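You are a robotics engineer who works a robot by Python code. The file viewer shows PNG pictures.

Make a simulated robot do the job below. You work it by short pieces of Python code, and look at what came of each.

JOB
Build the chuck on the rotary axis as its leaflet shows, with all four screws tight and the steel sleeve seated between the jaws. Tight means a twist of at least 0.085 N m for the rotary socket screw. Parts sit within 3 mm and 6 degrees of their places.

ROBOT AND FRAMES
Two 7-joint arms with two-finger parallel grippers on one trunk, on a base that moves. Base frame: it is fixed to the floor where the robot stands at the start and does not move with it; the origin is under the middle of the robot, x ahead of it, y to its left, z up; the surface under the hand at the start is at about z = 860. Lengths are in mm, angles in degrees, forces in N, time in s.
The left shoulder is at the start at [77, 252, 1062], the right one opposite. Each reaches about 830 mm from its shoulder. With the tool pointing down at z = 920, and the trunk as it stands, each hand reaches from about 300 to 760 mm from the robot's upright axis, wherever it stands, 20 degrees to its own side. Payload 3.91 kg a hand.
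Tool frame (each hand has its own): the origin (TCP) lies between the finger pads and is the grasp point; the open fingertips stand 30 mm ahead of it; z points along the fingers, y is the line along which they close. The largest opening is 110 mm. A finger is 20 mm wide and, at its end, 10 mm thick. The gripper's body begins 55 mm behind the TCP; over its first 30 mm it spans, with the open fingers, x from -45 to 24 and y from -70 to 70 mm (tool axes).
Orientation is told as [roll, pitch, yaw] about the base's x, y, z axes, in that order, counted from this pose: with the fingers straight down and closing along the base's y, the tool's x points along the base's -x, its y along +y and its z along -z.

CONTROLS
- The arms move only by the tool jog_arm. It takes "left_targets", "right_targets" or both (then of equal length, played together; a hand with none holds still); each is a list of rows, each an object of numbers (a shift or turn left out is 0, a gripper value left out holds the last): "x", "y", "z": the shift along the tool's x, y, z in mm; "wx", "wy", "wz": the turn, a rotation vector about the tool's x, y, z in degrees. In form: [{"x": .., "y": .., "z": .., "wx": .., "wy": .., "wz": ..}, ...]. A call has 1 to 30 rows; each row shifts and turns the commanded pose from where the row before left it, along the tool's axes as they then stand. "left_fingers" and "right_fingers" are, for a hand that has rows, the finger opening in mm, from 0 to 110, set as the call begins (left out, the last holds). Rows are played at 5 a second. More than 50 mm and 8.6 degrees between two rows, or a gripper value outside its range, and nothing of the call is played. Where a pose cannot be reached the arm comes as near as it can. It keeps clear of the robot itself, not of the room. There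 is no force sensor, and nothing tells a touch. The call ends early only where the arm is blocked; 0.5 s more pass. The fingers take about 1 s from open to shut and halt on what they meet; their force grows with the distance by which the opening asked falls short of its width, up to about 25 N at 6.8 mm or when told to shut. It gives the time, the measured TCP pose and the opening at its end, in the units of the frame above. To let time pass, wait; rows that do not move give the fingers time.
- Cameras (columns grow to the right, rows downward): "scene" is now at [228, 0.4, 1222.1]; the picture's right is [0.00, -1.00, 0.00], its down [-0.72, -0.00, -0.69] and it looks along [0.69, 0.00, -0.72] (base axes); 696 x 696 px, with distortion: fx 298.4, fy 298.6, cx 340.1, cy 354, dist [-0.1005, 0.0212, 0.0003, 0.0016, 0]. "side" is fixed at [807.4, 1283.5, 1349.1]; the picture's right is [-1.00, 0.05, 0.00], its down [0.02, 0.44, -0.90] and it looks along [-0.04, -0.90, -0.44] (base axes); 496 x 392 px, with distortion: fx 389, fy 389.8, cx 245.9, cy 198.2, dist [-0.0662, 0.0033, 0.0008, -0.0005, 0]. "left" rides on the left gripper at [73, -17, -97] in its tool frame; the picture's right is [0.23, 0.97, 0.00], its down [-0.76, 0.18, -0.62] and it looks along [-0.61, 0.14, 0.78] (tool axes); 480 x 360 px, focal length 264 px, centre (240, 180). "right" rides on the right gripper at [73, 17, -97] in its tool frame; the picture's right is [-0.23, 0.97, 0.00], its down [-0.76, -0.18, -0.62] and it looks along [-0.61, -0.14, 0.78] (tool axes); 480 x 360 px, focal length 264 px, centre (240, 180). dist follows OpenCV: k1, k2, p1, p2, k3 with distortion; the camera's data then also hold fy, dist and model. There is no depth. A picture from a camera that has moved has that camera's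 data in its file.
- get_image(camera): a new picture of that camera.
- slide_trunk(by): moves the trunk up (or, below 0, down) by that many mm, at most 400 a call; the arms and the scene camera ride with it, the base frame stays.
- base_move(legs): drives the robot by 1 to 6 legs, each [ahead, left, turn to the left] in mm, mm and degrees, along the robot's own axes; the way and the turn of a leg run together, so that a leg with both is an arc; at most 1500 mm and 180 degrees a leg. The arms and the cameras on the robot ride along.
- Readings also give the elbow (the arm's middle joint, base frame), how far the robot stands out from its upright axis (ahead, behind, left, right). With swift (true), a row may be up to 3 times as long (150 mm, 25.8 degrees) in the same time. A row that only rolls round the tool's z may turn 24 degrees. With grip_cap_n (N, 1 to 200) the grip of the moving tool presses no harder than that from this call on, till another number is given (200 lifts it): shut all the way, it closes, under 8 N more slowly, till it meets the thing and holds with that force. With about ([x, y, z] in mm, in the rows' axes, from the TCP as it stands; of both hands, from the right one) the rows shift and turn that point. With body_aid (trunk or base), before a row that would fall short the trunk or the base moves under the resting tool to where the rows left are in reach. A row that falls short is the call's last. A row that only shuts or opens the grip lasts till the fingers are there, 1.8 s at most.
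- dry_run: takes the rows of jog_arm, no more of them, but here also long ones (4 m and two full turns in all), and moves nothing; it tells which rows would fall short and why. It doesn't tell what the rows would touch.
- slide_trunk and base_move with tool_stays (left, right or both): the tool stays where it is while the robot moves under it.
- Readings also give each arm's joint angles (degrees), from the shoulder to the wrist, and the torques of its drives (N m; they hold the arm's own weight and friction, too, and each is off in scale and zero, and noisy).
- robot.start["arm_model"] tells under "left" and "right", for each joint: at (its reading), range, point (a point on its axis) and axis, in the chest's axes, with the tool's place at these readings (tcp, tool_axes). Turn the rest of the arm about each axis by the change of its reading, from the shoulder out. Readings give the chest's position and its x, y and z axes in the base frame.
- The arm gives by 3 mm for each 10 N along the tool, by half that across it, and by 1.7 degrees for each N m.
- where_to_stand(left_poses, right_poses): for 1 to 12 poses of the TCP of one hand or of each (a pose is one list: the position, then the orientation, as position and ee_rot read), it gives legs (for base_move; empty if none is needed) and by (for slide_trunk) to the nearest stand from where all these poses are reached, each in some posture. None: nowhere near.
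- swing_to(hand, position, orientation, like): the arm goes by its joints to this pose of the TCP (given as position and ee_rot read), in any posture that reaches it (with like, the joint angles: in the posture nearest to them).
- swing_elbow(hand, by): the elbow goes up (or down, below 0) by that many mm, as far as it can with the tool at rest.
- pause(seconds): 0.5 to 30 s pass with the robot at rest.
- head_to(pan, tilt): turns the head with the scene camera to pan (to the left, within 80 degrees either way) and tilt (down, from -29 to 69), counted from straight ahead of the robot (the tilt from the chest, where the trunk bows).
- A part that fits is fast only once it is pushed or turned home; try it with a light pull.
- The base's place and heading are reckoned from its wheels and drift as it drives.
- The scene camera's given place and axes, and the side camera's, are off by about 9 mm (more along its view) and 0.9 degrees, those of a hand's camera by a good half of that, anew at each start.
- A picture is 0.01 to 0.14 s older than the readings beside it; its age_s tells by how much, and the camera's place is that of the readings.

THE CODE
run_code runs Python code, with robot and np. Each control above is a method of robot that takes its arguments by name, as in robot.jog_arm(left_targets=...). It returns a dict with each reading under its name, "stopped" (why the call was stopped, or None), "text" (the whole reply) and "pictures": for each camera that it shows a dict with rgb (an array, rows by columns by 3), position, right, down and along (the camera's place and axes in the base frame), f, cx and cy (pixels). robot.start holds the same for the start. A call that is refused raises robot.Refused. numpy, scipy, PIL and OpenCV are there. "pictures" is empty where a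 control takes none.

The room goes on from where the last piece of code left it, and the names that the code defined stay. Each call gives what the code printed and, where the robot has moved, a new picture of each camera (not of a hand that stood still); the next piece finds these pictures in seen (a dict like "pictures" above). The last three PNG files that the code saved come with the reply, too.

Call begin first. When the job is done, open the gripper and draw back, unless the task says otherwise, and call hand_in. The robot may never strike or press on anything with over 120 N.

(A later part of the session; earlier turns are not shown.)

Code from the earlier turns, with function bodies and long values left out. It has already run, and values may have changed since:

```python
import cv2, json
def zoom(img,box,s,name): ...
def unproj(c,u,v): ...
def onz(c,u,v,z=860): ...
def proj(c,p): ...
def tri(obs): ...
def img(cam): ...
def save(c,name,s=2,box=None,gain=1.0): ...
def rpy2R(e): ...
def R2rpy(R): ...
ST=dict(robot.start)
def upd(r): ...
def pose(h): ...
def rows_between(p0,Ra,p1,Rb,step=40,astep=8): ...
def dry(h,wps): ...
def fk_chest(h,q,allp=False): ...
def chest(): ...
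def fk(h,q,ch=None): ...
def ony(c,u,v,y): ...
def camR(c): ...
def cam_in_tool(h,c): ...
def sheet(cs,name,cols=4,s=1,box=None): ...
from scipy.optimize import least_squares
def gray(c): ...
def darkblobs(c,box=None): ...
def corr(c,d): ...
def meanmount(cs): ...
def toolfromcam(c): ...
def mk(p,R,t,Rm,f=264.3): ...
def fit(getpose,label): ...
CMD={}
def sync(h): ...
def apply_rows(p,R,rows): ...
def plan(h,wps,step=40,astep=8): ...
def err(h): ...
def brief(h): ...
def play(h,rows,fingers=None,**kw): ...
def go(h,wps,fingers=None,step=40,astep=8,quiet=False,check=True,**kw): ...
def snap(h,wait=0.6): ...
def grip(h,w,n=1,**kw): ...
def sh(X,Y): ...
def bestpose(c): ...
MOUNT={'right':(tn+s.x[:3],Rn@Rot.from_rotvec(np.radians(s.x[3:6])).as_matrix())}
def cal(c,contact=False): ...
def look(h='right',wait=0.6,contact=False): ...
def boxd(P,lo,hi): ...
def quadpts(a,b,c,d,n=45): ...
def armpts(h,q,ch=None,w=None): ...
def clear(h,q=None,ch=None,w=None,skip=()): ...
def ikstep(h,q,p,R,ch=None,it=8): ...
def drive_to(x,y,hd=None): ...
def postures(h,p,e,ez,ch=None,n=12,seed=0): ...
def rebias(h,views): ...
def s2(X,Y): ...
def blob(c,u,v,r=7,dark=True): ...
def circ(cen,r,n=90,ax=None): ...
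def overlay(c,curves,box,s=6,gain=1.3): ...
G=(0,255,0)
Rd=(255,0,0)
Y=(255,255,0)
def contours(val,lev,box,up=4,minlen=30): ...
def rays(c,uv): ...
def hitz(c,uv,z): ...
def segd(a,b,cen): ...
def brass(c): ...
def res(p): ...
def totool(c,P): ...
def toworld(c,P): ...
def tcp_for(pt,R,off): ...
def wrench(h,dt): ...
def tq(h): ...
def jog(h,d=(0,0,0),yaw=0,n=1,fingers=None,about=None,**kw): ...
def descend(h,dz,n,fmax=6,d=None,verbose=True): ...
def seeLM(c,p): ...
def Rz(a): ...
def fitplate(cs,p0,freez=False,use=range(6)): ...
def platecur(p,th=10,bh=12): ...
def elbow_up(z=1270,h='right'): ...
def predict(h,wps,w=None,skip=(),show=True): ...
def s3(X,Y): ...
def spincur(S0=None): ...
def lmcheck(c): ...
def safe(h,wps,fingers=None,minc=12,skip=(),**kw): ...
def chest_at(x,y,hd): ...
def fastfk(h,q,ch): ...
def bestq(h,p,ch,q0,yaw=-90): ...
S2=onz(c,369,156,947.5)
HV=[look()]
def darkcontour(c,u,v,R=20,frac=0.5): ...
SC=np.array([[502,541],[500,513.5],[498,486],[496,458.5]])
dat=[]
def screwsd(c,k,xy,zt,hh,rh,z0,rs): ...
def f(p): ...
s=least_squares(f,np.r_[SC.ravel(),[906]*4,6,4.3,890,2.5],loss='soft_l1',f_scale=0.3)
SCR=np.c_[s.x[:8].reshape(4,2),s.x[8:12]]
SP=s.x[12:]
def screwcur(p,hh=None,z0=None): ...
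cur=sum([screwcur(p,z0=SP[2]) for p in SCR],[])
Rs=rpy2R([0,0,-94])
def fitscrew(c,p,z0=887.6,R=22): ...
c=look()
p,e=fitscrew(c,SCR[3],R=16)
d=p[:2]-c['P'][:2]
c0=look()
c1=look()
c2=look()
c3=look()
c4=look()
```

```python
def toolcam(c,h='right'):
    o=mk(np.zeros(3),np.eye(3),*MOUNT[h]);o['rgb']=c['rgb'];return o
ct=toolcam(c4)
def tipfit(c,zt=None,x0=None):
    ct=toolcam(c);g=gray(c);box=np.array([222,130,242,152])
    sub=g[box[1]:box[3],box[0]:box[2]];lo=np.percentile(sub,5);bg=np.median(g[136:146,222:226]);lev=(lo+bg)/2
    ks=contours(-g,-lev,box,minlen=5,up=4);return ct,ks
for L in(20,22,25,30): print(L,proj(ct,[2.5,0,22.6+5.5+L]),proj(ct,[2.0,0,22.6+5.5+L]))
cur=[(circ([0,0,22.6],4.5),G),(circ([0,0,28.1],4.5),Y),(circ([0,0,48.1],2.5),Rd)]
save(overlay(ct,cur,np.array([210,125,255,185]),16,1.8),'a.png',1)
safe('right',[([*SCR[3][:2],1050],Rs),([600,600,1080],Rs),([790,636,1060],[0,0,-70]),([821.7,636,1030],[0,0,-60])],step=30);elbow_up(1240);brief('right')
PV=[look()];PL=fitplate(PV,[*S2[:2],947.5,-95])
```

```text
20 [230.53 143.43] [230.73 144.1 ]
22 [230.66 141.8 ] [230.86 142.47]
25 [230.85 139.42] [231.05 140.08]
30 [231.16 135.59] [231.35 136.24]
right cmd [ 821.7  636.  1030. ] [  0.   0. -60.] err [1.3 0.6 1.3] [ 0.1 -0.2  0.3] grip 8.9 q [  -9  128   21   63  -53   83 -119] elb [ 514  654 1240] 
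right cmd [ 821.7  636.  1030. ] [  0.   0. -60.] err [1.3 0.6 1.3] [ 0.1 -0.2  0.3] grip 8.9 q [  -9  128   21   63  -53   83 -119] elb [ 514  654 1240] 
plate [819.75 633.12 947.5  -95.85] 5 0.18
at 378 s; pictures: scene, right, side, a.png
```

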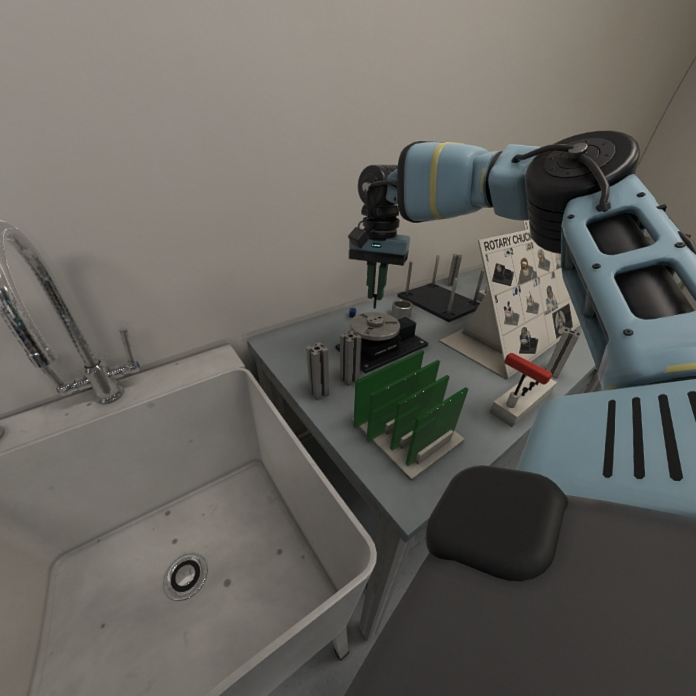

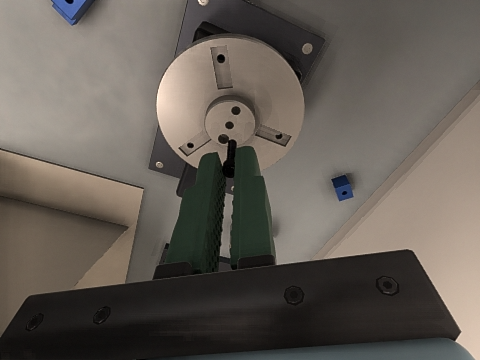

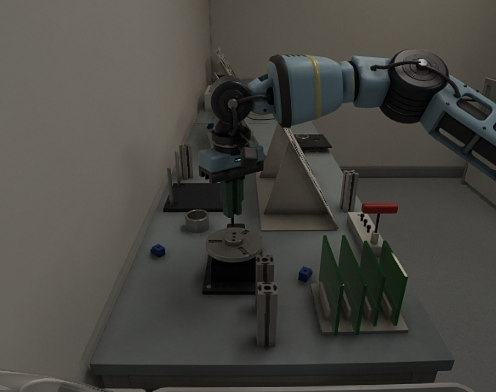

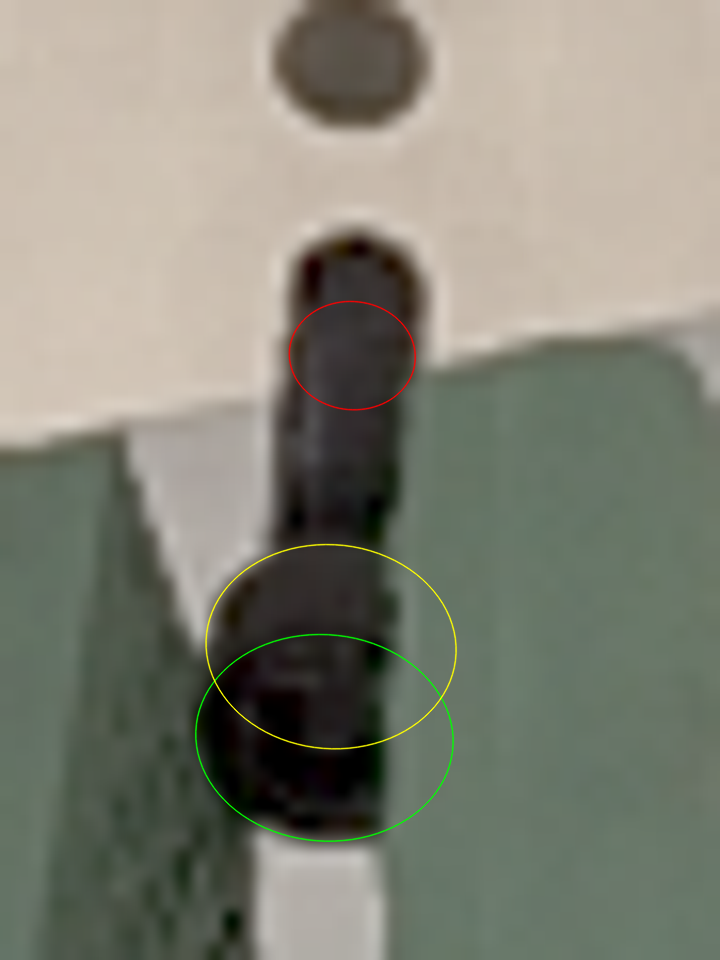

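```python
for p,e in [([*PL[:2],1015],[0,0,-130]),([*PL[:2],1015],[0,0,-20]),([*PL[:2],1015],[0,0,-60])]:
    safe('right',[(p,e)],quiet=True);PV.append(look());fitplate(PV[-1:],PL)
PL=fitplate(PV,PL,True);brief('right')
safe('right',[([*PL[:2],1005],[0,0,-60])],step=4)
c=look();p=fitplate([c],PL,use=[0,2,3,4,5]);print(totool(c,p[:3]))
save(overlay(c,[(circ(p[:3],2.8),G)],np.array([205,105,260,175]),14,1.6),'a.png',1)
```

```text
plate [819.1  632.61 947.5  -95.96] 5 0.62
plate [819.61 632.45 947.5  -95.78] 5 0.19
plate [819.68 632.41 947.5  -95.7 ] 5 0.22
plate [819.52 632.81 948.15 -95.79] 20 0.46
right cmd [ 819.7  633.1 1015. ] [  0.   0. -60.] err [ 0.7 -0.1 -1.2] [ 0.3 -0.1  0.4] grip 8.9 q [ -10  127   20   64  -53   81 -119] elb [ 510  647 1236] 
right cmd [ 819.5  632.8 1005. ] [  0.   0. -60.] err [ 0.5  0.4 -1.2] [ 0.3 -0.1  0.4] grip 8.9 q [ -10  127   20   65  -53   80 -118] elb [ 516  647 1237] 
plate [819.67 633.06 948.15 -95.76] 4 0.06
[[-0.02 -0.02 56.3 ]]
at 388 s; pictures: scene, right, side, a.png
```

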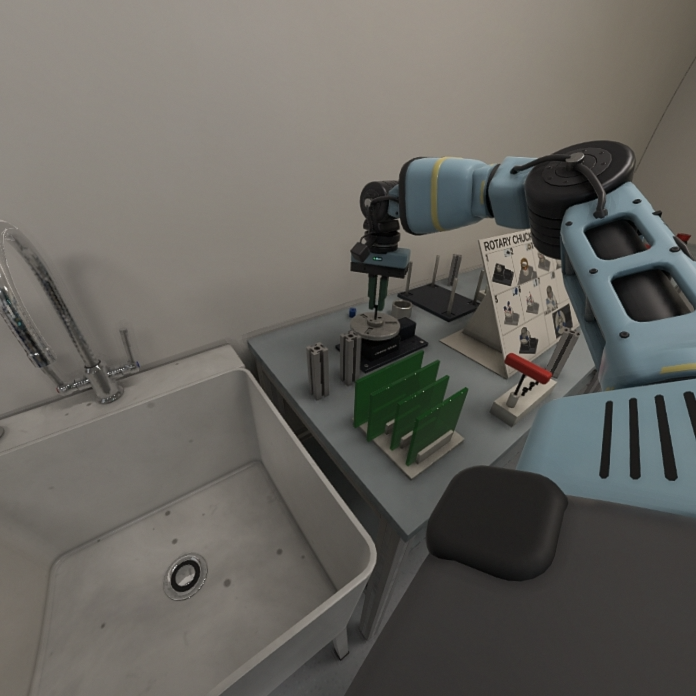

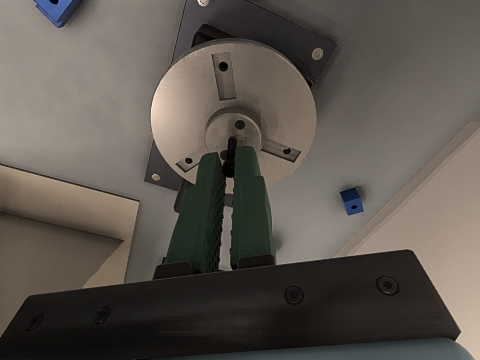

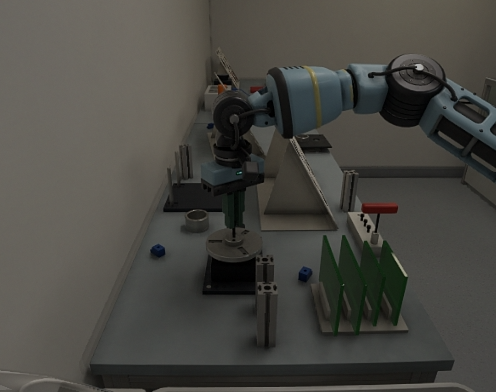

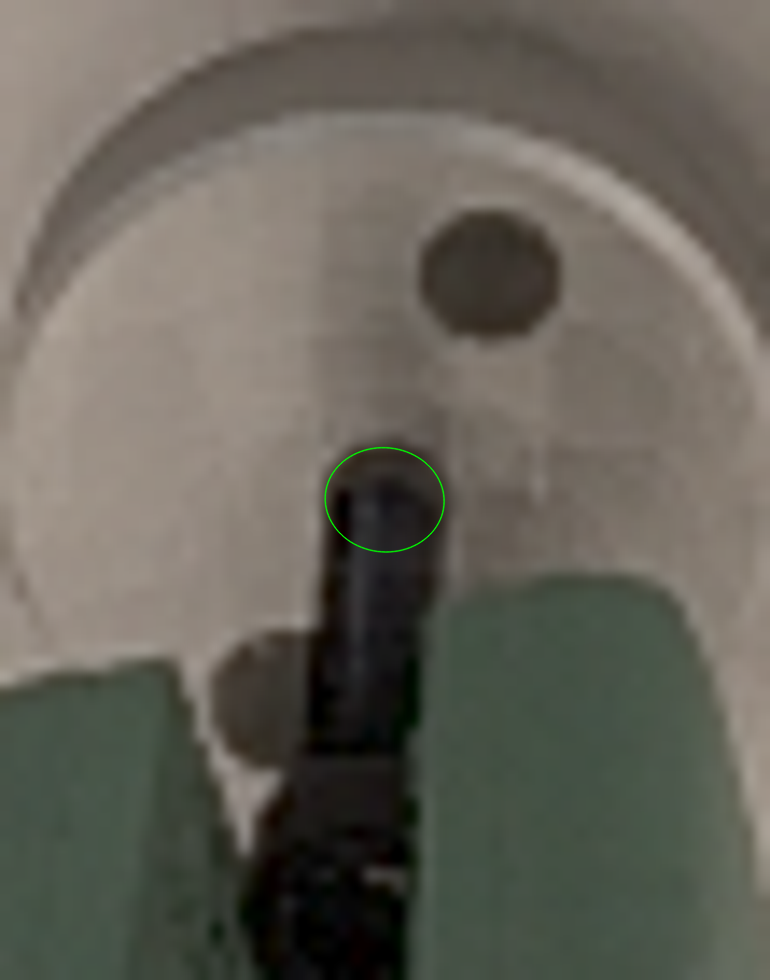

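```python
def descend(h,dz,n,fmax=3.5,d=None,verbose=True,t0=None):
    out=[];ts=[]
    for i in range(n):
        jog(h,[0,0,-dz] if d is None else d)
        if t0 is None or (i<2 and ts): ts.append(tq(h));t0=np.mean(ts,0)
        F=wrench(h,tq(h)-t0);e=err(h)[0];out.append((CMD[h][0].copy(),e,F))
        if verbose: print('z%.1f ez%.1f F(%.1f %.1f %.1f)'%(CMD[h][0][2],e[2],*F[:3]),end=' | ')
        if abs(F[2])>fmax or np.linalg.norm(F[:2])>3*fmax: print('contact');break
    print();return out
o=descend('right',1,8)
c=look();save(overlay(c,[(circ(PL[:3],2.8),G)],np.array([205,115,260,185]),10,1.6),'a.png',1)
if abs(o[-1][2][2])<3.5:
    o=descend('right',1.5,12)
    c=look();save(overlay(c,[(circ(PL[:3],2.8),G)],np.array([205,125,260,195]),10,1.6),'b.png',1)
```

```text
z1004.0 ez-1.1 F(0.0 0.0 0.0) | z1003.0 ez-0.1 F(-0.1 0.0 0.1) | z1002.0 ez-0.4 F(-0.2 -0.1 0.2) | z1001.0 ez-1.2 F(-0.1 -0.1 0.1) | z1000.0 ez-0.2 F(-0.0 -0.2 0.1) | z999.0 ez-1.4 F(-0.3 -0.0 0.0) | z998.0 ez-0.5 F(-0.0 -0.7 1.3) | z997.0 ez-0.9 F(0.8 -0.7 0.5) | 
z995.5 ez-0.6 F(0.0 0.0 0.0) | z994.0 ez-0.3 F(-0.2 0.2 -0.3) | z992.5 ez-0.3 F(-0.6 0.1 0.0) | z991.0 ez-0.2 F(-0.5 0.3 -0.1) | z989.5 ez-0.3 F(-0.2 0.1 -0.1) | z988.0 ez-1.9 F(-0.7 0.0 0.0) | z986.5 ez0.9 F(-0.6 -0.1 0.1) | z985.0 ez-1.4 F(-0.4 -0.0 -0.2) | z983.5 ez-0.4 F(-0.4 -0.1 -0.0) | z982.0 ez-1.5 F(-1.5 -0.7 0.6) | z980.5 ez0.5 F(1.6 -1.4 -0.3) | z979.0 ez2.0 F(0.8 0.8 -4.3) | contact
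at 400 s; pictures: scene, right, side, a.png, b.png
```

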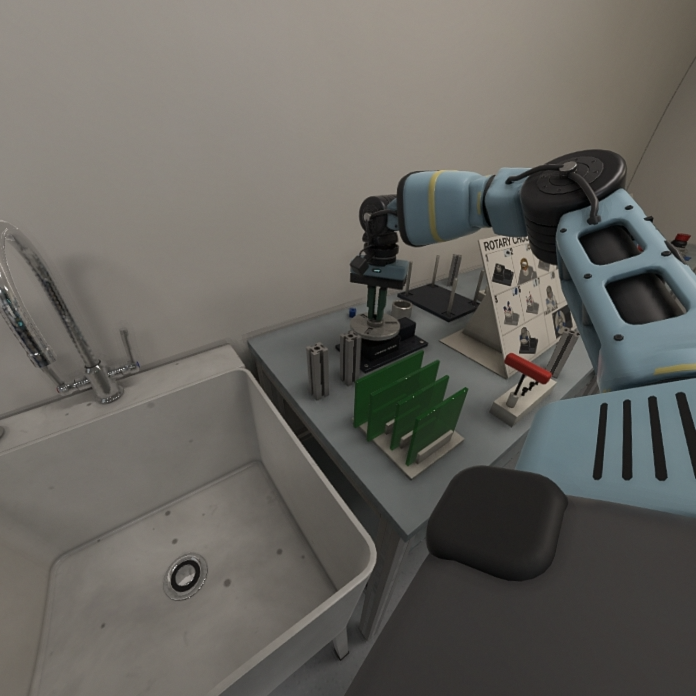

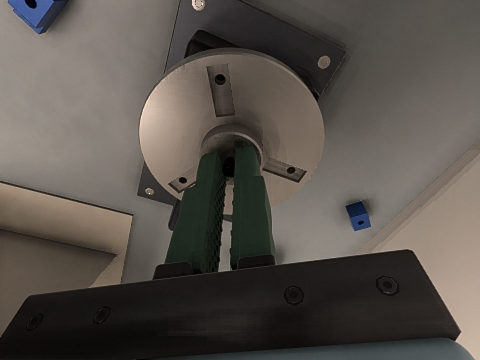

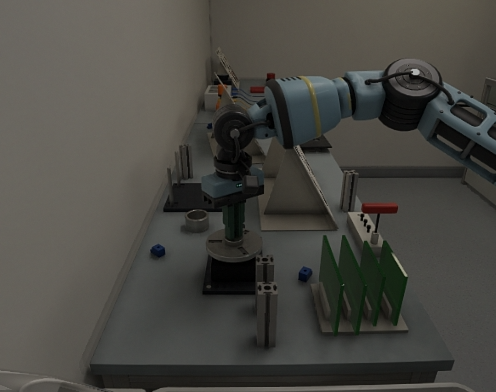

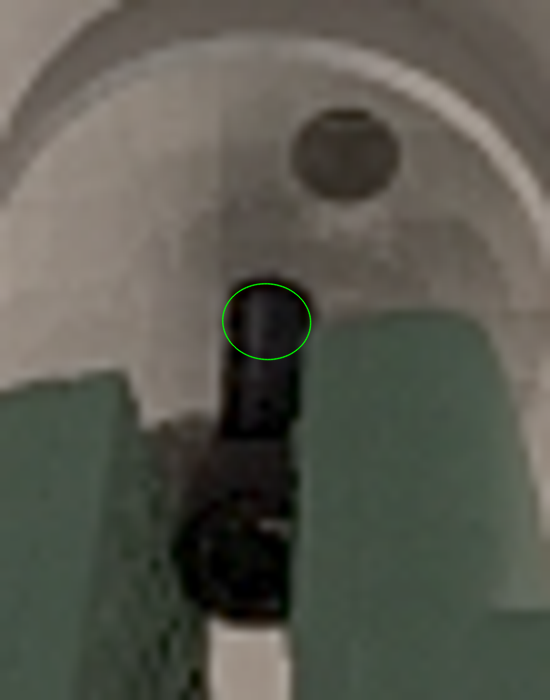

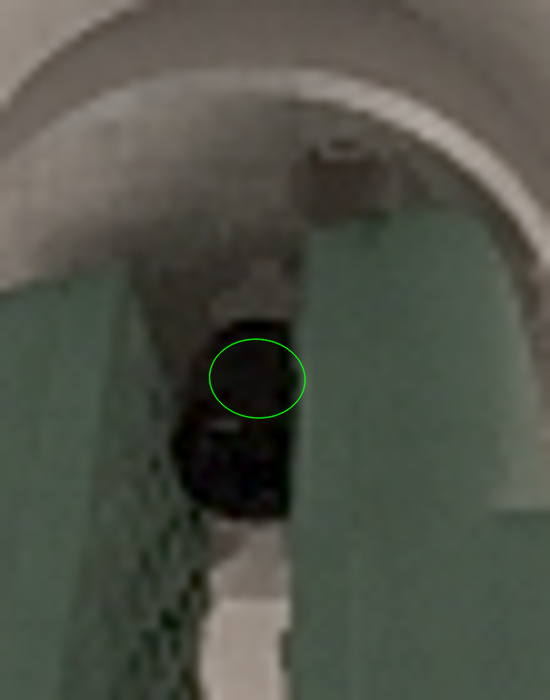

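```python
def roll(h,deg,feed=0.,step=20,fingers=None,**kw):
    n=max(1,int(np.ceil(abs(deg)/step-1e-9)))
    return play(h,[dict(wz=deg/n,z=feed/n) for _ in range(n)],fingers,**kw)
T0=tq('right');print(T0, ST['right_joint angles'])
for i in range(7):
    roll('right',38,0.08)
    t=tq('right');print(i,'q7',ST['right_joint angles'][6],'t7',t[6],'err',err('right')[0].round(1),err('right')[1].round(1),'F',wrench('right',t-T0)[:3].round(1),'elb',ST['right_elbow'],ST['right_grip_width'])
c=look();save(overlay(c,[(circ(PL[:3],2.8),G)],np.array([205,125,260,195]),10,1.6),'b.png',1)
```

```text
[13.05 10.69  5.45 -3.77  0.03  0.05  0.03] [-12.2, 125.7, 19.4, 66.4, -53.8, 76.5, -117.8]
0 q7 -81.6 t7 0.08 err [0.2 0.6 1.9] [-0.  -0.2  0.2] F [ 0.1 -1.2 -0.1] elb [517.3, 651.5, 1236.1] 8.9
1 q7 -46.4 t7 0.09 err [0.3 0.4 1.9] [ 0.2 -0.4  0.4] F [-0.7 -4.1  0.6] elb [523.6, 661.9, 1243.5] 8.9
2 q7 -11.5 t7 0.07 err [0.5 0.4 1.8] [-0.1 -0.3  0.3] F [-0.1 -4.2  0.7] elb [526.7, 679.4, 1258.8] 8.9
3 q7 26.4 t7 0.08 err [0.4 0.1 1.8] [-0.  -0.2  0.2] F [ 0.2 -4.8  0.5] elb [527.4, 678.7, 1255.3] 8.9
4 q7 64.2 t7 0.07 err [1.6 0.7 1.7] [ 0.  -0.3  0. ] F [ 0.  -5.   1.4] elb [528.2, 677.9, 1261.4] 8.9
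5 q7 102.2 t7 0.07 err [1.5 0.6 1.6] [ 0.2 -0.2  0.1] F [-2.  -4.9  0.2] elb [530.0, 675.1, 1258.5] 8.9
6 q7 139.6 t7 0.06 err [1.2 0.9 1.6] [-0.  -0.1  0.3] F [ 0.4 -5.6  2.3] elb [530.4, 681.8, 1256.6] 8.9
at 406 s; pictures: scene, right, side, b.png
```

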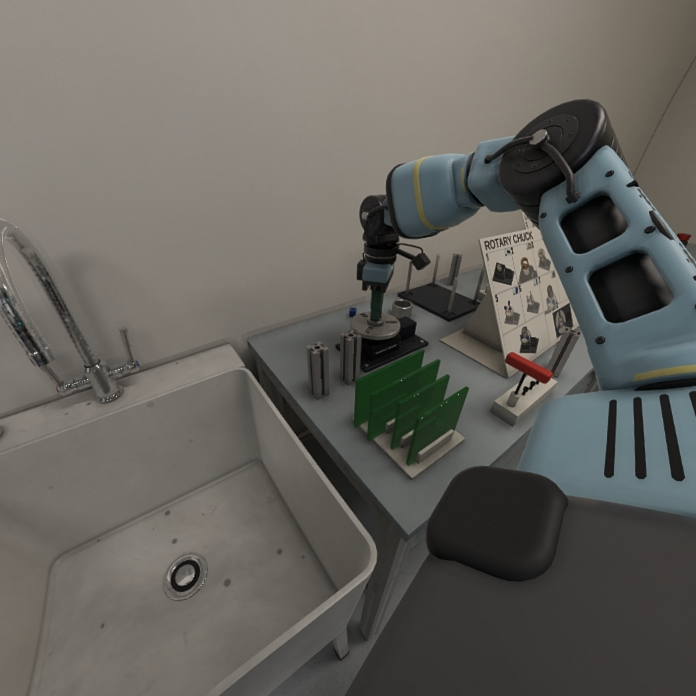

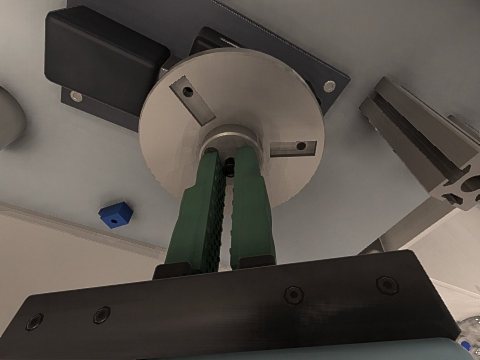

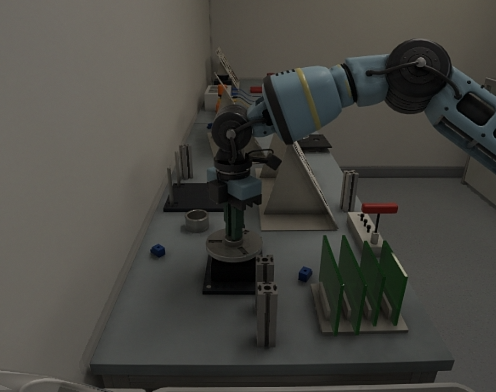

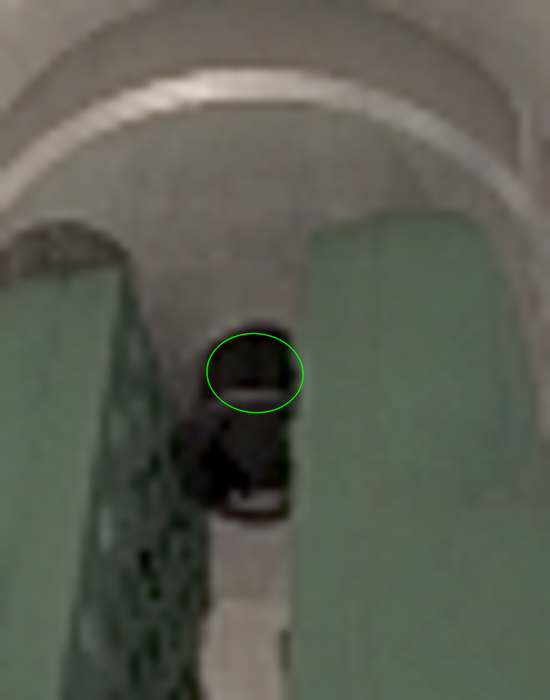

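```python
T1=tq('right')
for i in range(3):
    jog('right',[0,0,1.2]);print(err('right')[0].round(1),wrench('right',tq('right')-T1)[:3].round(1))
jog('right',[0,0,-1.8]);print(err('right')[0].round(1),wrench('right',tq('right')-T1)[:3].round(1))
grip('right',22,n=2);jog('right',[0,0,12],n=2)
def fithead(cs,p,zb,R=16,fixxy=False):
    dat=[]
    for c in cs:
        u,v=proj(c,np.array(p)-[0,0,2]);k=darkcontour(c,u,v,R)
        if k is not None: dat.append((c,k))
    f=lambda x:np.concatenate([screwsd(c,k,x[:2],x[2],SP[0],SP[1],zb,2.7) for c,k in dat])
    s=least_squares(f,p,loss='soft_l1',f_scale=0.15);return s.x,np.median(abs(s.fun))
grip('right',40)
HS=[look()]
for i in range(3):
    roll('right',-90);HS.append(look());print(ST['right_joint torques'][6],end=' ')
brief('right')
PLn=fitplate(HS,PL,True)
hp,e=fithead(HS,[*PL[:2],957],PL[2]);print(hp,e,hp-PLn[:3])
sheet([overlay(c,screwcur(hp),np.array([205,125,260,195]),7,2) for c in HS],'a.png',4)
```

```text
[1.3 0.9 0.4] [-2.2  0.3  2.8]
[ 1.3  0.9 -0.8] [-1.2 -0.7  5.6]
[ 1.3  0.8 -1.9] [-0.6 -1.3  8.5]
[ 1.2  0.8 -0.2] [ 2.7 -0.7  3.1]
0.07 0.07 0.07 right cmd [819.5 632.8 992.2] [  0.   0. -56.] err [ 1.   0.4 -0.3] [-0.1  0.2  0. ] grip 40.2 q [ -17  120   35   66  -65   84 -118] elb [ 511  629 1200] 
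plate [819.52 633.32 948.29 -95.57] 16 0.52
[819.86 633.29 957.02] 0.3299866237612106 [ 0.34 -0.03  8.73]
at 416 s; pictures: scene, right, side, a.png
```

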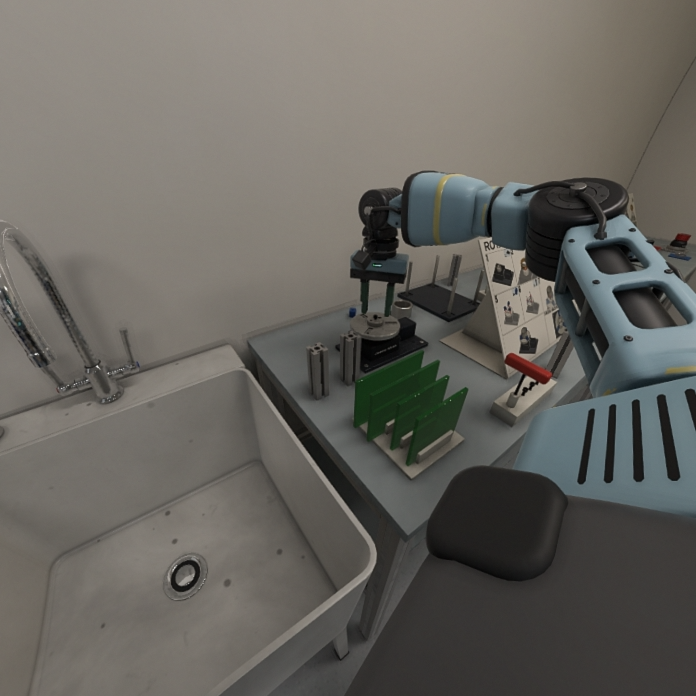

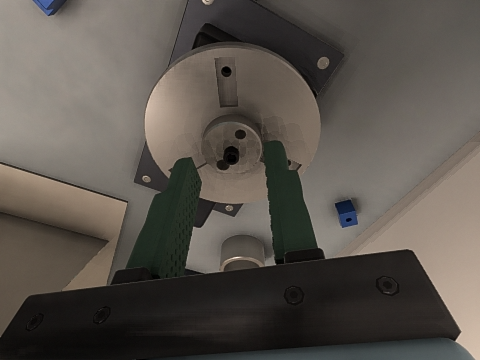

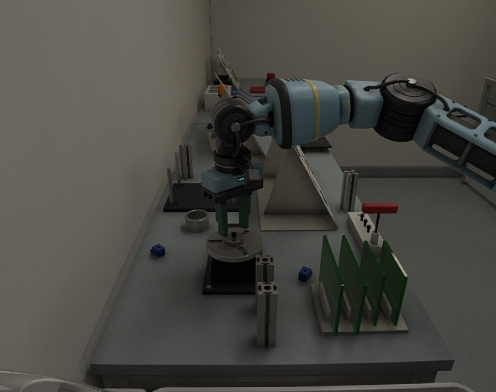

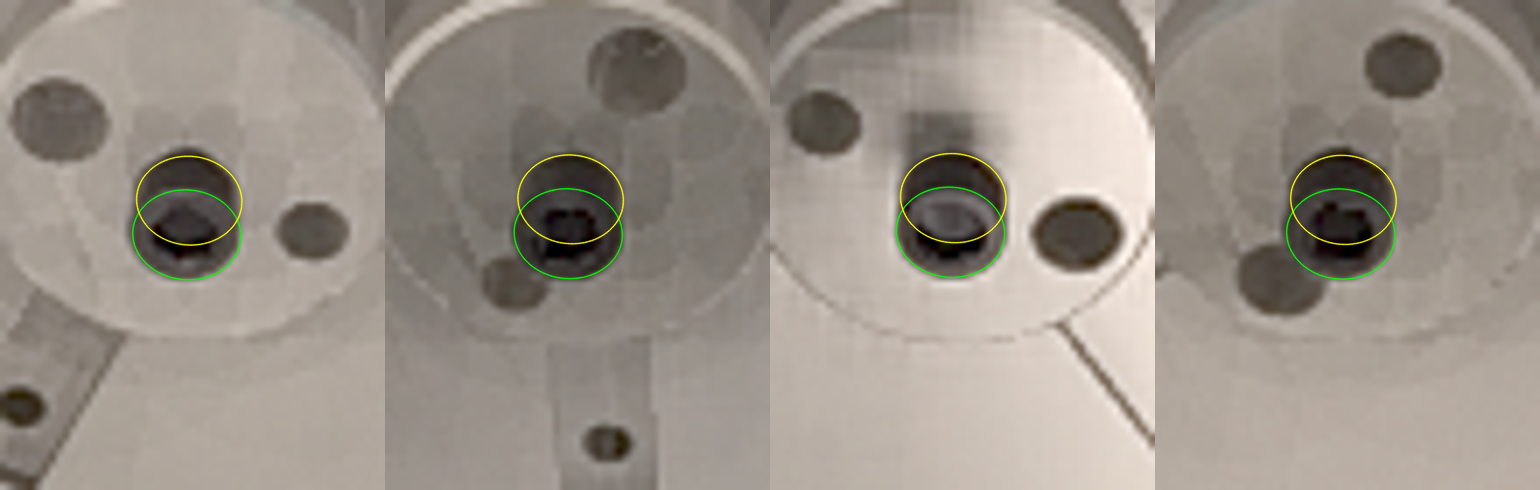

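```python
def t7(n=3,h='right'):
    v=[ST[h+'_joint torques'][6]]
    for i in range(n-1): upd(robot.pause(seconds=0.5));v.append(ST[h+'_joint torques'][6])
    return v
print('free',t7(8))
def yaw_now(): return R2rpy(CMD['right'][1])[2]
def level():
    # keep the commanded tool exactly upright
    p,R=CMD['right'];return rpy2R([0,0,R2rpy(R)[2]])
def to_q7(target,h='right'):
    for _ in range(2):
        d=target-ST[h+'_joint angles'][6]
        if abs(d)>6: roll(h,d,step=22)
def stroke(xy,z,q_end=150,stepdeg=40,tstop=0.16,feed=0.3,log=True,openw=20,lift=0):
    go('right',[([*xy,z],level())],fingers=openw,step=6,quiet=True,check=False)
    grip('right',13);w=grip('right',0,n=3);L=[];tot=0;stop=False
    while ST['right_joint angles'][6]<q_end-5:
        d=min(stepdeg,q_end-ST['right_joint angles'][6]+2);roll('right',d,feed*d/290);tot+=d
        L.append(ST['right_joint torques'][6])
        if L[-1]>tstop: stop=True;break
    print('grip',w,ST['right_grip_width'],'turned',round(tot),'t7',L,'err',err('right')[0].round(1),err('right')[1].round(1))
    return tot,stop
grip('right',20);to_q7(-145);elbow_up(1225);brief('right')
tot,stop=stroke(PLn[:2]-[0.3,0.2],980)
grip('right',20,n=2);to_q7(-145);brief('right')
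tot,stop=stroke(PLn[:2]-[0.3,0.2],980)
grip('right',20,n=2);brief('right')
```

```text
free [0.07, 0.05, 0.04, 0.04, 0.04, 0.04, 0.06, 0.04]
right cmd [819.5 632.8 992.2] [  0.    0.  -28.8] err [ 1.   0.3 -0.3] [-0.1 -0.2  0.1] grip 20.4 q [ -12  126   21   66  -55   79 -148] elb [ 515  640 1225] 
grip 9.0 8.8 turned 310 t7 [0.05, 0.07, 0.08, 0.05, -0.01, 0.05, -0.02, 0.06] err [ 0.6 -1.1 -0.4] [-0.1 -0.1 -0.4]
right cmd [819.2 633.1 979.7] [  0.    0.  -28.8] err [0.7 0.8 0.9] [ 0.2 -0.3  0.2] grip 19.7 q [ -18  119   38   67  -67   84 -144] elb [ 511  623 1188] 
grip 9.1 8.8 turned 307 t7 [0.01, 0.07, 0.08, 0.06, 0.02, -0.01, -0.01, 0.02] err [ 1.2 -0.5 -1.4] [ 0.3  0.1 -0.1]
right cmd [819.2 633.1 979.7] [ 0.   0.  24.4] err [ 0.9 -0.1  0.2] [0.3 0.1 0. ] grip 19.5 q [-10 137  -1  66 -34  68 149] elb [ 530  681 1259]
at 449 s; pictures: scene, right, side
```

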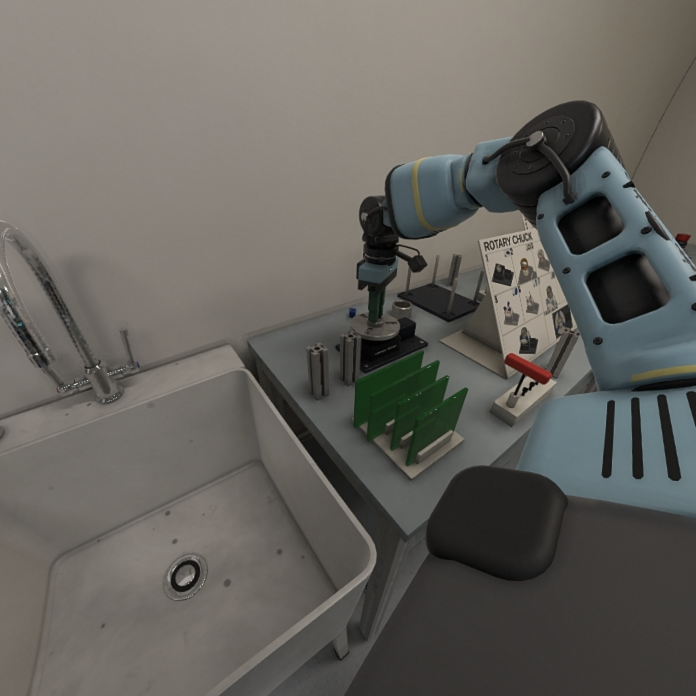

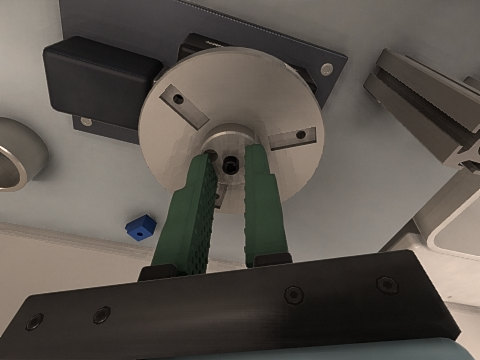

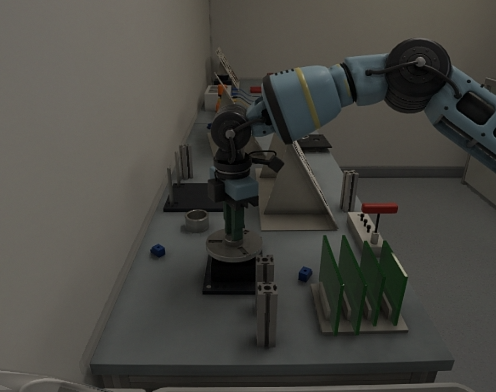

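```python
def headheight(c,hole,zb):
    # hole: xyz of the seat centre; returns height of head top over the seat
    u,v=proj(c,np.array(hole)+[0,0,4]);k=darkcontour(c,u,v,14,0.4)
    s=least_squares(lambda x:screwsd(c,k,np.array(hole[:2])+x[1:3]*0.02,zb+x[0],SP[0],SP[1],zb,2.7),[6.5,0,0],loss='cauchy',f_scale=0.15)
    return s.x[0],np.median(abs(s.fun))
def measure_center():
    z=CMD['right'][0][2];jog('right',[0,0,10],n=2,fingers=40);c=look();p=fitplate([c],PLn);hh=headheight(c,p[:3],p[2]);print('head',np.round(hh,2));return c,p,hh[0]
for c in HS: p=fitplate([c],PLn);print(headheight(c,p[:3],p[2]))
c,p,hh=measure_center();ims=[overlay(c,screwcur(p[:3]+[0,0,hh]),np.array([205,125,260,195]),7,2)]
for i in range(2):
    grip('right',20);to_q7(-145)
    tot,stop=stroke(PLn[:2]-[0.3,0.2],980,tstop=0.13)
    if stop: print(t7(4))
    grip('right',20,n=2)
    c,p,hh=measure_center();ims.append(overlay(c,screwcur(p[:3]+[0,0,hh]),np.array([205,125,260,195]),7,2))
    if stop: break
sheet(ims,'a.png',3)
```

```text
plate [819.63 633.   948.29 -95.87] 5 0.08
(np.float64(9.014133356494831), np.float64(0.14042371389846142))
plate [819.51 633.61 948.29 -95.82] 4 0.19
(np.float64(5.976997836343679), np.float64(0.12836493756085776))
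plate [819.61 633.4  948.29 -95.31] 4 0.64
(np.float64(4.342285579095384), np.float64(0.5788092078135953))
plate [819.79 633.49 948.29 -94.88] 3 0.26
(np.float64(8.79429974954313), np.float64(0.2008635842181099))
plate [819.16 633.2  948.29 -95.87] 5 0.14
head [3.95 0.05]
grip 9.0 8.6 turned 306 t7 [0.07, 0.05, 0.05, 0.08, 0.01, 0.06, 0.07, 0.01] err [ 1.2  0.6 -0.6] [ 0.  -0.1  0.1]
plate [819.01 633.37 948.29 -95.84] 5 0.2
head [3.41 0.07]
grip 8.5 7.7 turned 307 t7 [0.07, 0.06, 0.01, 0.06, 0.06, 0.08, 0.05, 0.14] err [2.  0.7 0.5] [ 0.  -0.1  0.2]
[0.14, 0.0, 0.03, 0.04]
plate [818.68 633.1  948.29 -95.84] 5 0.35
head [1.17 0.08]
at 485 s; pictures: scene, right, side, a.png
```

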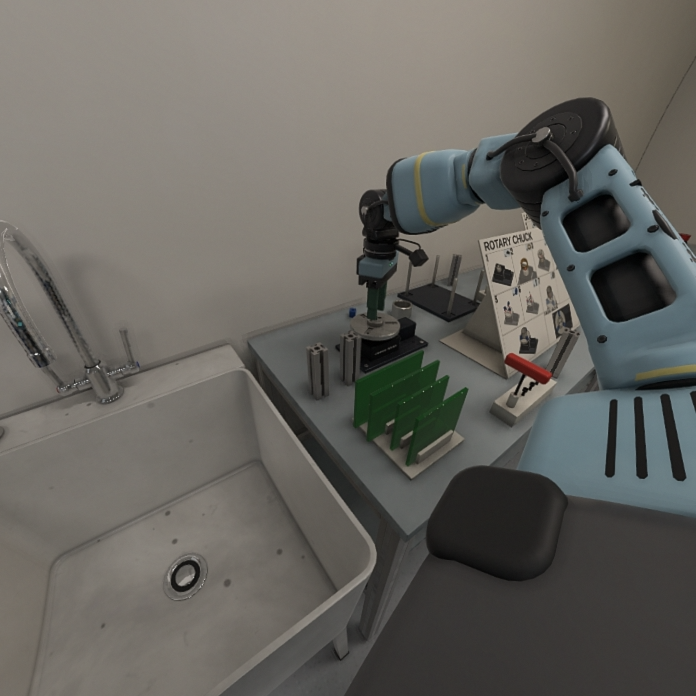

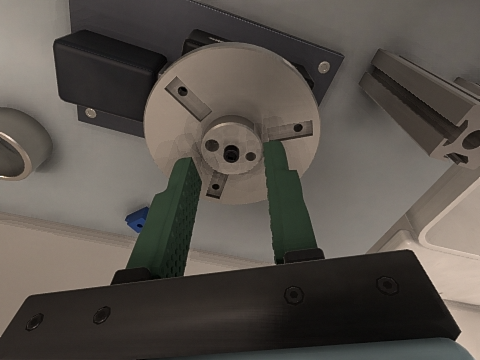

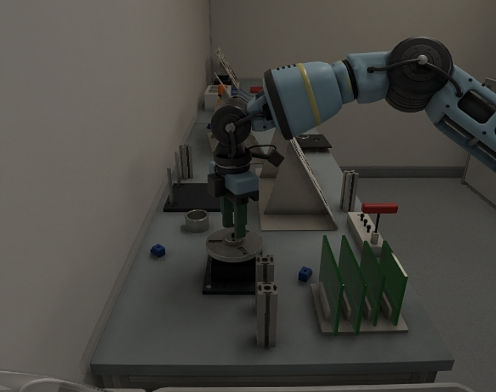

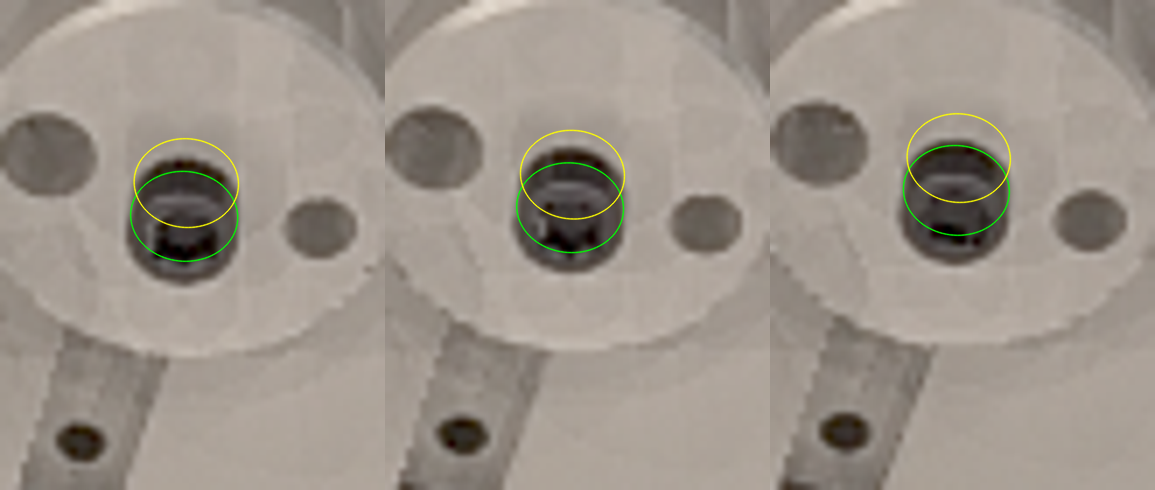

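```python
jog('right',[0,0,50],n=3);to_q7(-100);elbow_up(1225);brief('right')
safe('right',[([780,636,1090],[0,0,-80]),([600,600,1090],[0,0,-90]),([505,590,1070],[0,0,-90])],fingers=80);KV=[look()]
for p,e in [([505,585,1045],[0,0,-40]),([505,580,1045],[0,0,-170]),([505,640,1040],[25,0,-90])]:
    if e[0]==25: e=R2rpy(Rz(-90)@rpy2R([0,-25,0]))
    safe('right',[(p,list(e))]);KV.append(look())
sheet(KV,'a.png',2,2.4,(70,0,390,240))
```

```text
right cmd [ 819.2  633.1 1039.7] [  0.    0.  -75.9] err [1.  0.5 2.2] [-0.1 -0.   0. ] grip 39.8 q [ -13  123   35   62  -63   90 -100] elb [ 511  636 1218] 
TOO NEAR {'joint6': (0, 'limit')}
Traceback (most recent call last):
  File "code82", line 3, in <module>
    safe('right',[([780,636,1090],[0,0,-80]),([600,600,1090],[0,0,-90]),([505,590,1070],[0,0,-90])],fingers=80);KV=[look()]
    ~~~~^^^^^^^^^^^^^^^^^^^^^^^^^^^^^^^^^^^^^^^^^^^^^^^^^^^^^^^^^^^^^^^^^^^^^^^^^^^^^^^^^^^^^^^^^^^^^^^^^^^^^^^
  File "code65", line 5, in safe
    if bad: print('TOO NEAR',bad);raise RuntimeError('near')
                                  ^^^^^^^^^^^^^^^^^^^^^^^^^^
RuntimeError: near
at 489 s; pictures: scene, right, side
```

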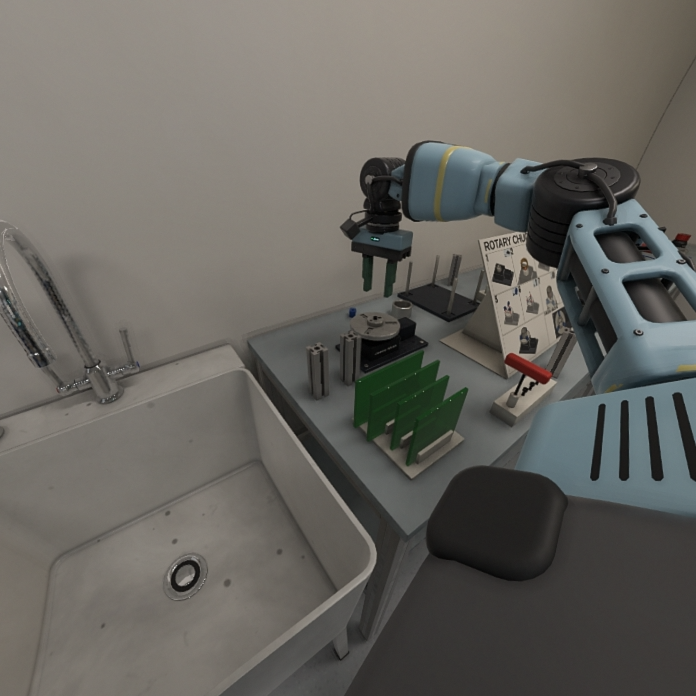

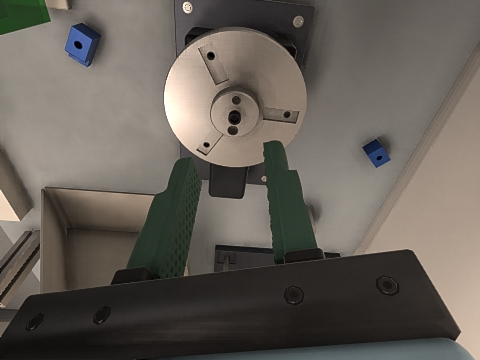

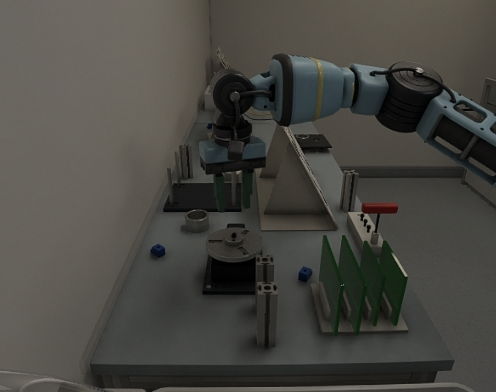

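```python
def to_holder(z=1075,yaw=-90,fingers=None):
    safe('right',[([730,640,z],[0,0,yaw])],fingers=fingers,quiet=True,step=30);elbow_up(1295)
    safe('right',[([610,610,z],[0,0,yaw])],quiet=True,step=30);elbow_up(1290)
    safe('right',[([505,585,z],[0,0,yaw])],step=30)
to_holder(1070,fingers=80);KV=[look()]
for p,e in [([505,585,1045],[0,0,-40]),([505,580,1045],[0,0,-170]),([505,640,1040],[25,0,-90])]:
    if e[0]==25: e=R2rpy(Rz(-90)@rpy2R([0,-25,0]))
    safe('right',[(p,list(e))]);KV.append(look())
sheet(KV,'a.png',2,2.4,(70,0,390,240))
```

```text
right cmd [ 505.  585. 1070.] [  0.   0. -90.] err [ 0.6 -0.6  1.2] [-0.1 -0.2  0.3] grip 79.6 q [ 83 136 -47 117 -61  90 -88] elb [ 195  596 1244] 
right cmd [ 505.  585. 1045.] [  0.   0. -40.] err [ 0.3 -0.9  1.1] [ 0.2 -0.2  0.5] grip 79.6 q [  92  131  -53  119  -67   94 -134] elb [ 197  577 1206] 
  near now {'key': (24, 'finger')}
right cmd [ 505.  580. 1045.] [   0.    0. -170.] err [ 0.8 -0.9  1.1] [ 0.2  0.1 -0.1] grip 79.6 q [ 81 137 -52 118 -62  84  -9] elb [ 199  600 1252] 
TOO NEAR {'joint4': (3, 'limit')}
Traceback (most recent call last):
  File "code83", line 9, in <module>
    safe('right',[(p,list(e))]);KV.append(look())
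    ~~~~^^^^^^^^^^^^^^^^^^^^^^^
  File "code65", line 5, in safe
    if bad: print('TOO NEAR',bad);raise RuntimeError('near')
                                  ^^^^^^^^^^^^^^^^^^^^^^^^^^
RuntimeError: near
at 502 s; pictures: scene, right, side
```

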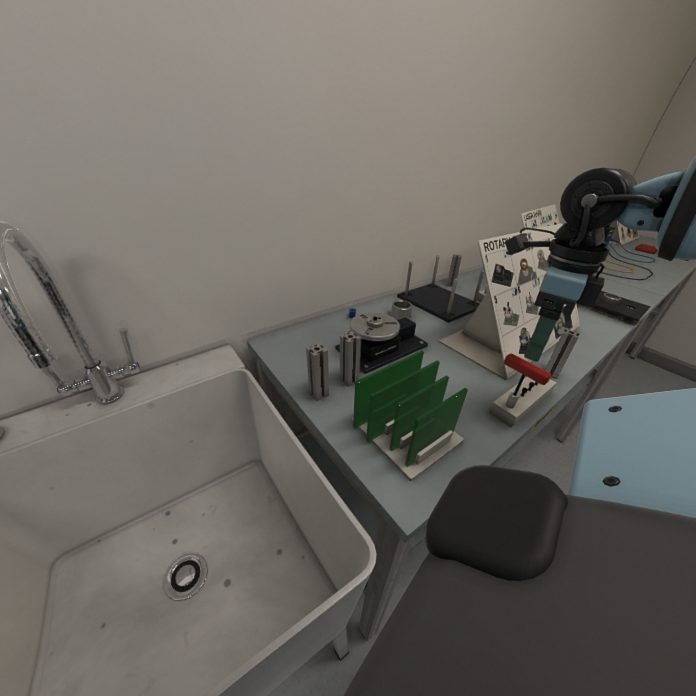

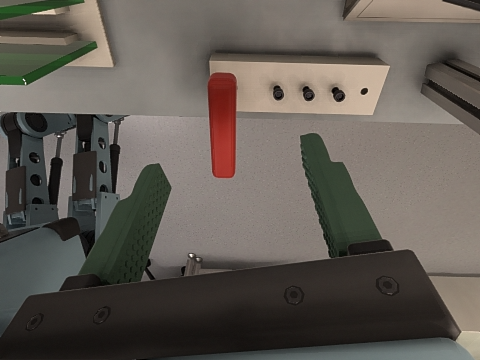

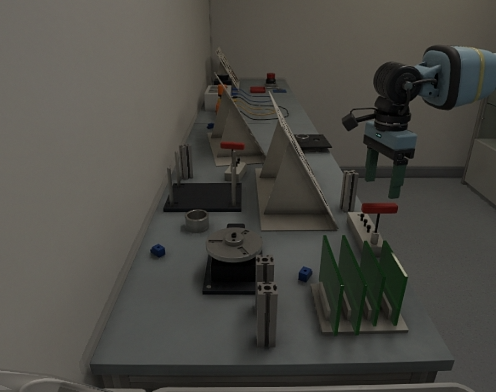

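```python
safe('right',[([505,630,1045],[0,0,-90])]);KV.append(look())
def redv(c):
    a=c['rgb'].astype(float);return (a[...,0]-a[...,1])/(a[...,0]+12)
def boxsd(c,k,cen,yaw,half,rr=2.):
    # least signed distance of each ray to a rounded box
    d=rays(c,k);d/=np.linalg.norm(d,axis=1)[:,None];R=Rz(yaw);o=(c['position']-cen)@R;d=d@R
    t0=-(d@o);ts=t0[:,None]+np.linspace(-55,55,221)[None]
    Pp=o+ts[...,None]*d[:,None];q=np.abs(Pp)-(np.array(half)-rr)
    return (np.linalg.norm(np.maximum(q,0),axis=2)+np.minimum(q.max(2),0)-rr).min(1)
dat=[]
for c in KV:
    ks=contours(redv(c),0.35,np.array([60,0,420,240]));dat.append((c,ks[0][::2]))
def f(p): return np.concatenate([boxsd(c,k,p[:3],p[3],p[4:7],p[7]) for c,k in dat])
s=least_squares(f,[506,584,980,-4,40,9,8,2],loss='soft_l1',f_scale=0.3);print(s.x,np.median(abs(s.fun)));KEY=s.x
def boxcur(cen,yaw,half,col=G):
    out=[]
    for sz in(-1,1): out.append((np.array([cen+Rz(yaw)@(np.array(half)*[a,b,sz]) for a,b in((1,1),(1,-1),(-1,-1),(-1,1),(1,1))]),col))
    return out
cur=boxcur(KEY[:3],KEY[3],KEY[4:7])+[(np.array([[*KEY[:2],z] for z in(970,887)]),Y)]
sheet([overlay(c,cur,np.array([110,10,370,230]),3) for c in KV],'a.png',2)
```

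```text
right cmd [ 505.  630. 1045.] [  0.   0. -90.] err [0.7 0.2 0.7] [ 0.1 -0.1  0.4] grip 79.6 q [ 94 128 -50 127 -66  95 -74] elb [ 204  571 1200] 
[504.95 587.09 973.92  -4.37  36.99   8.43   6.8  -11.79] 0.19288237436886035
at 505 s; pictures: scene, right, side, a.png
```

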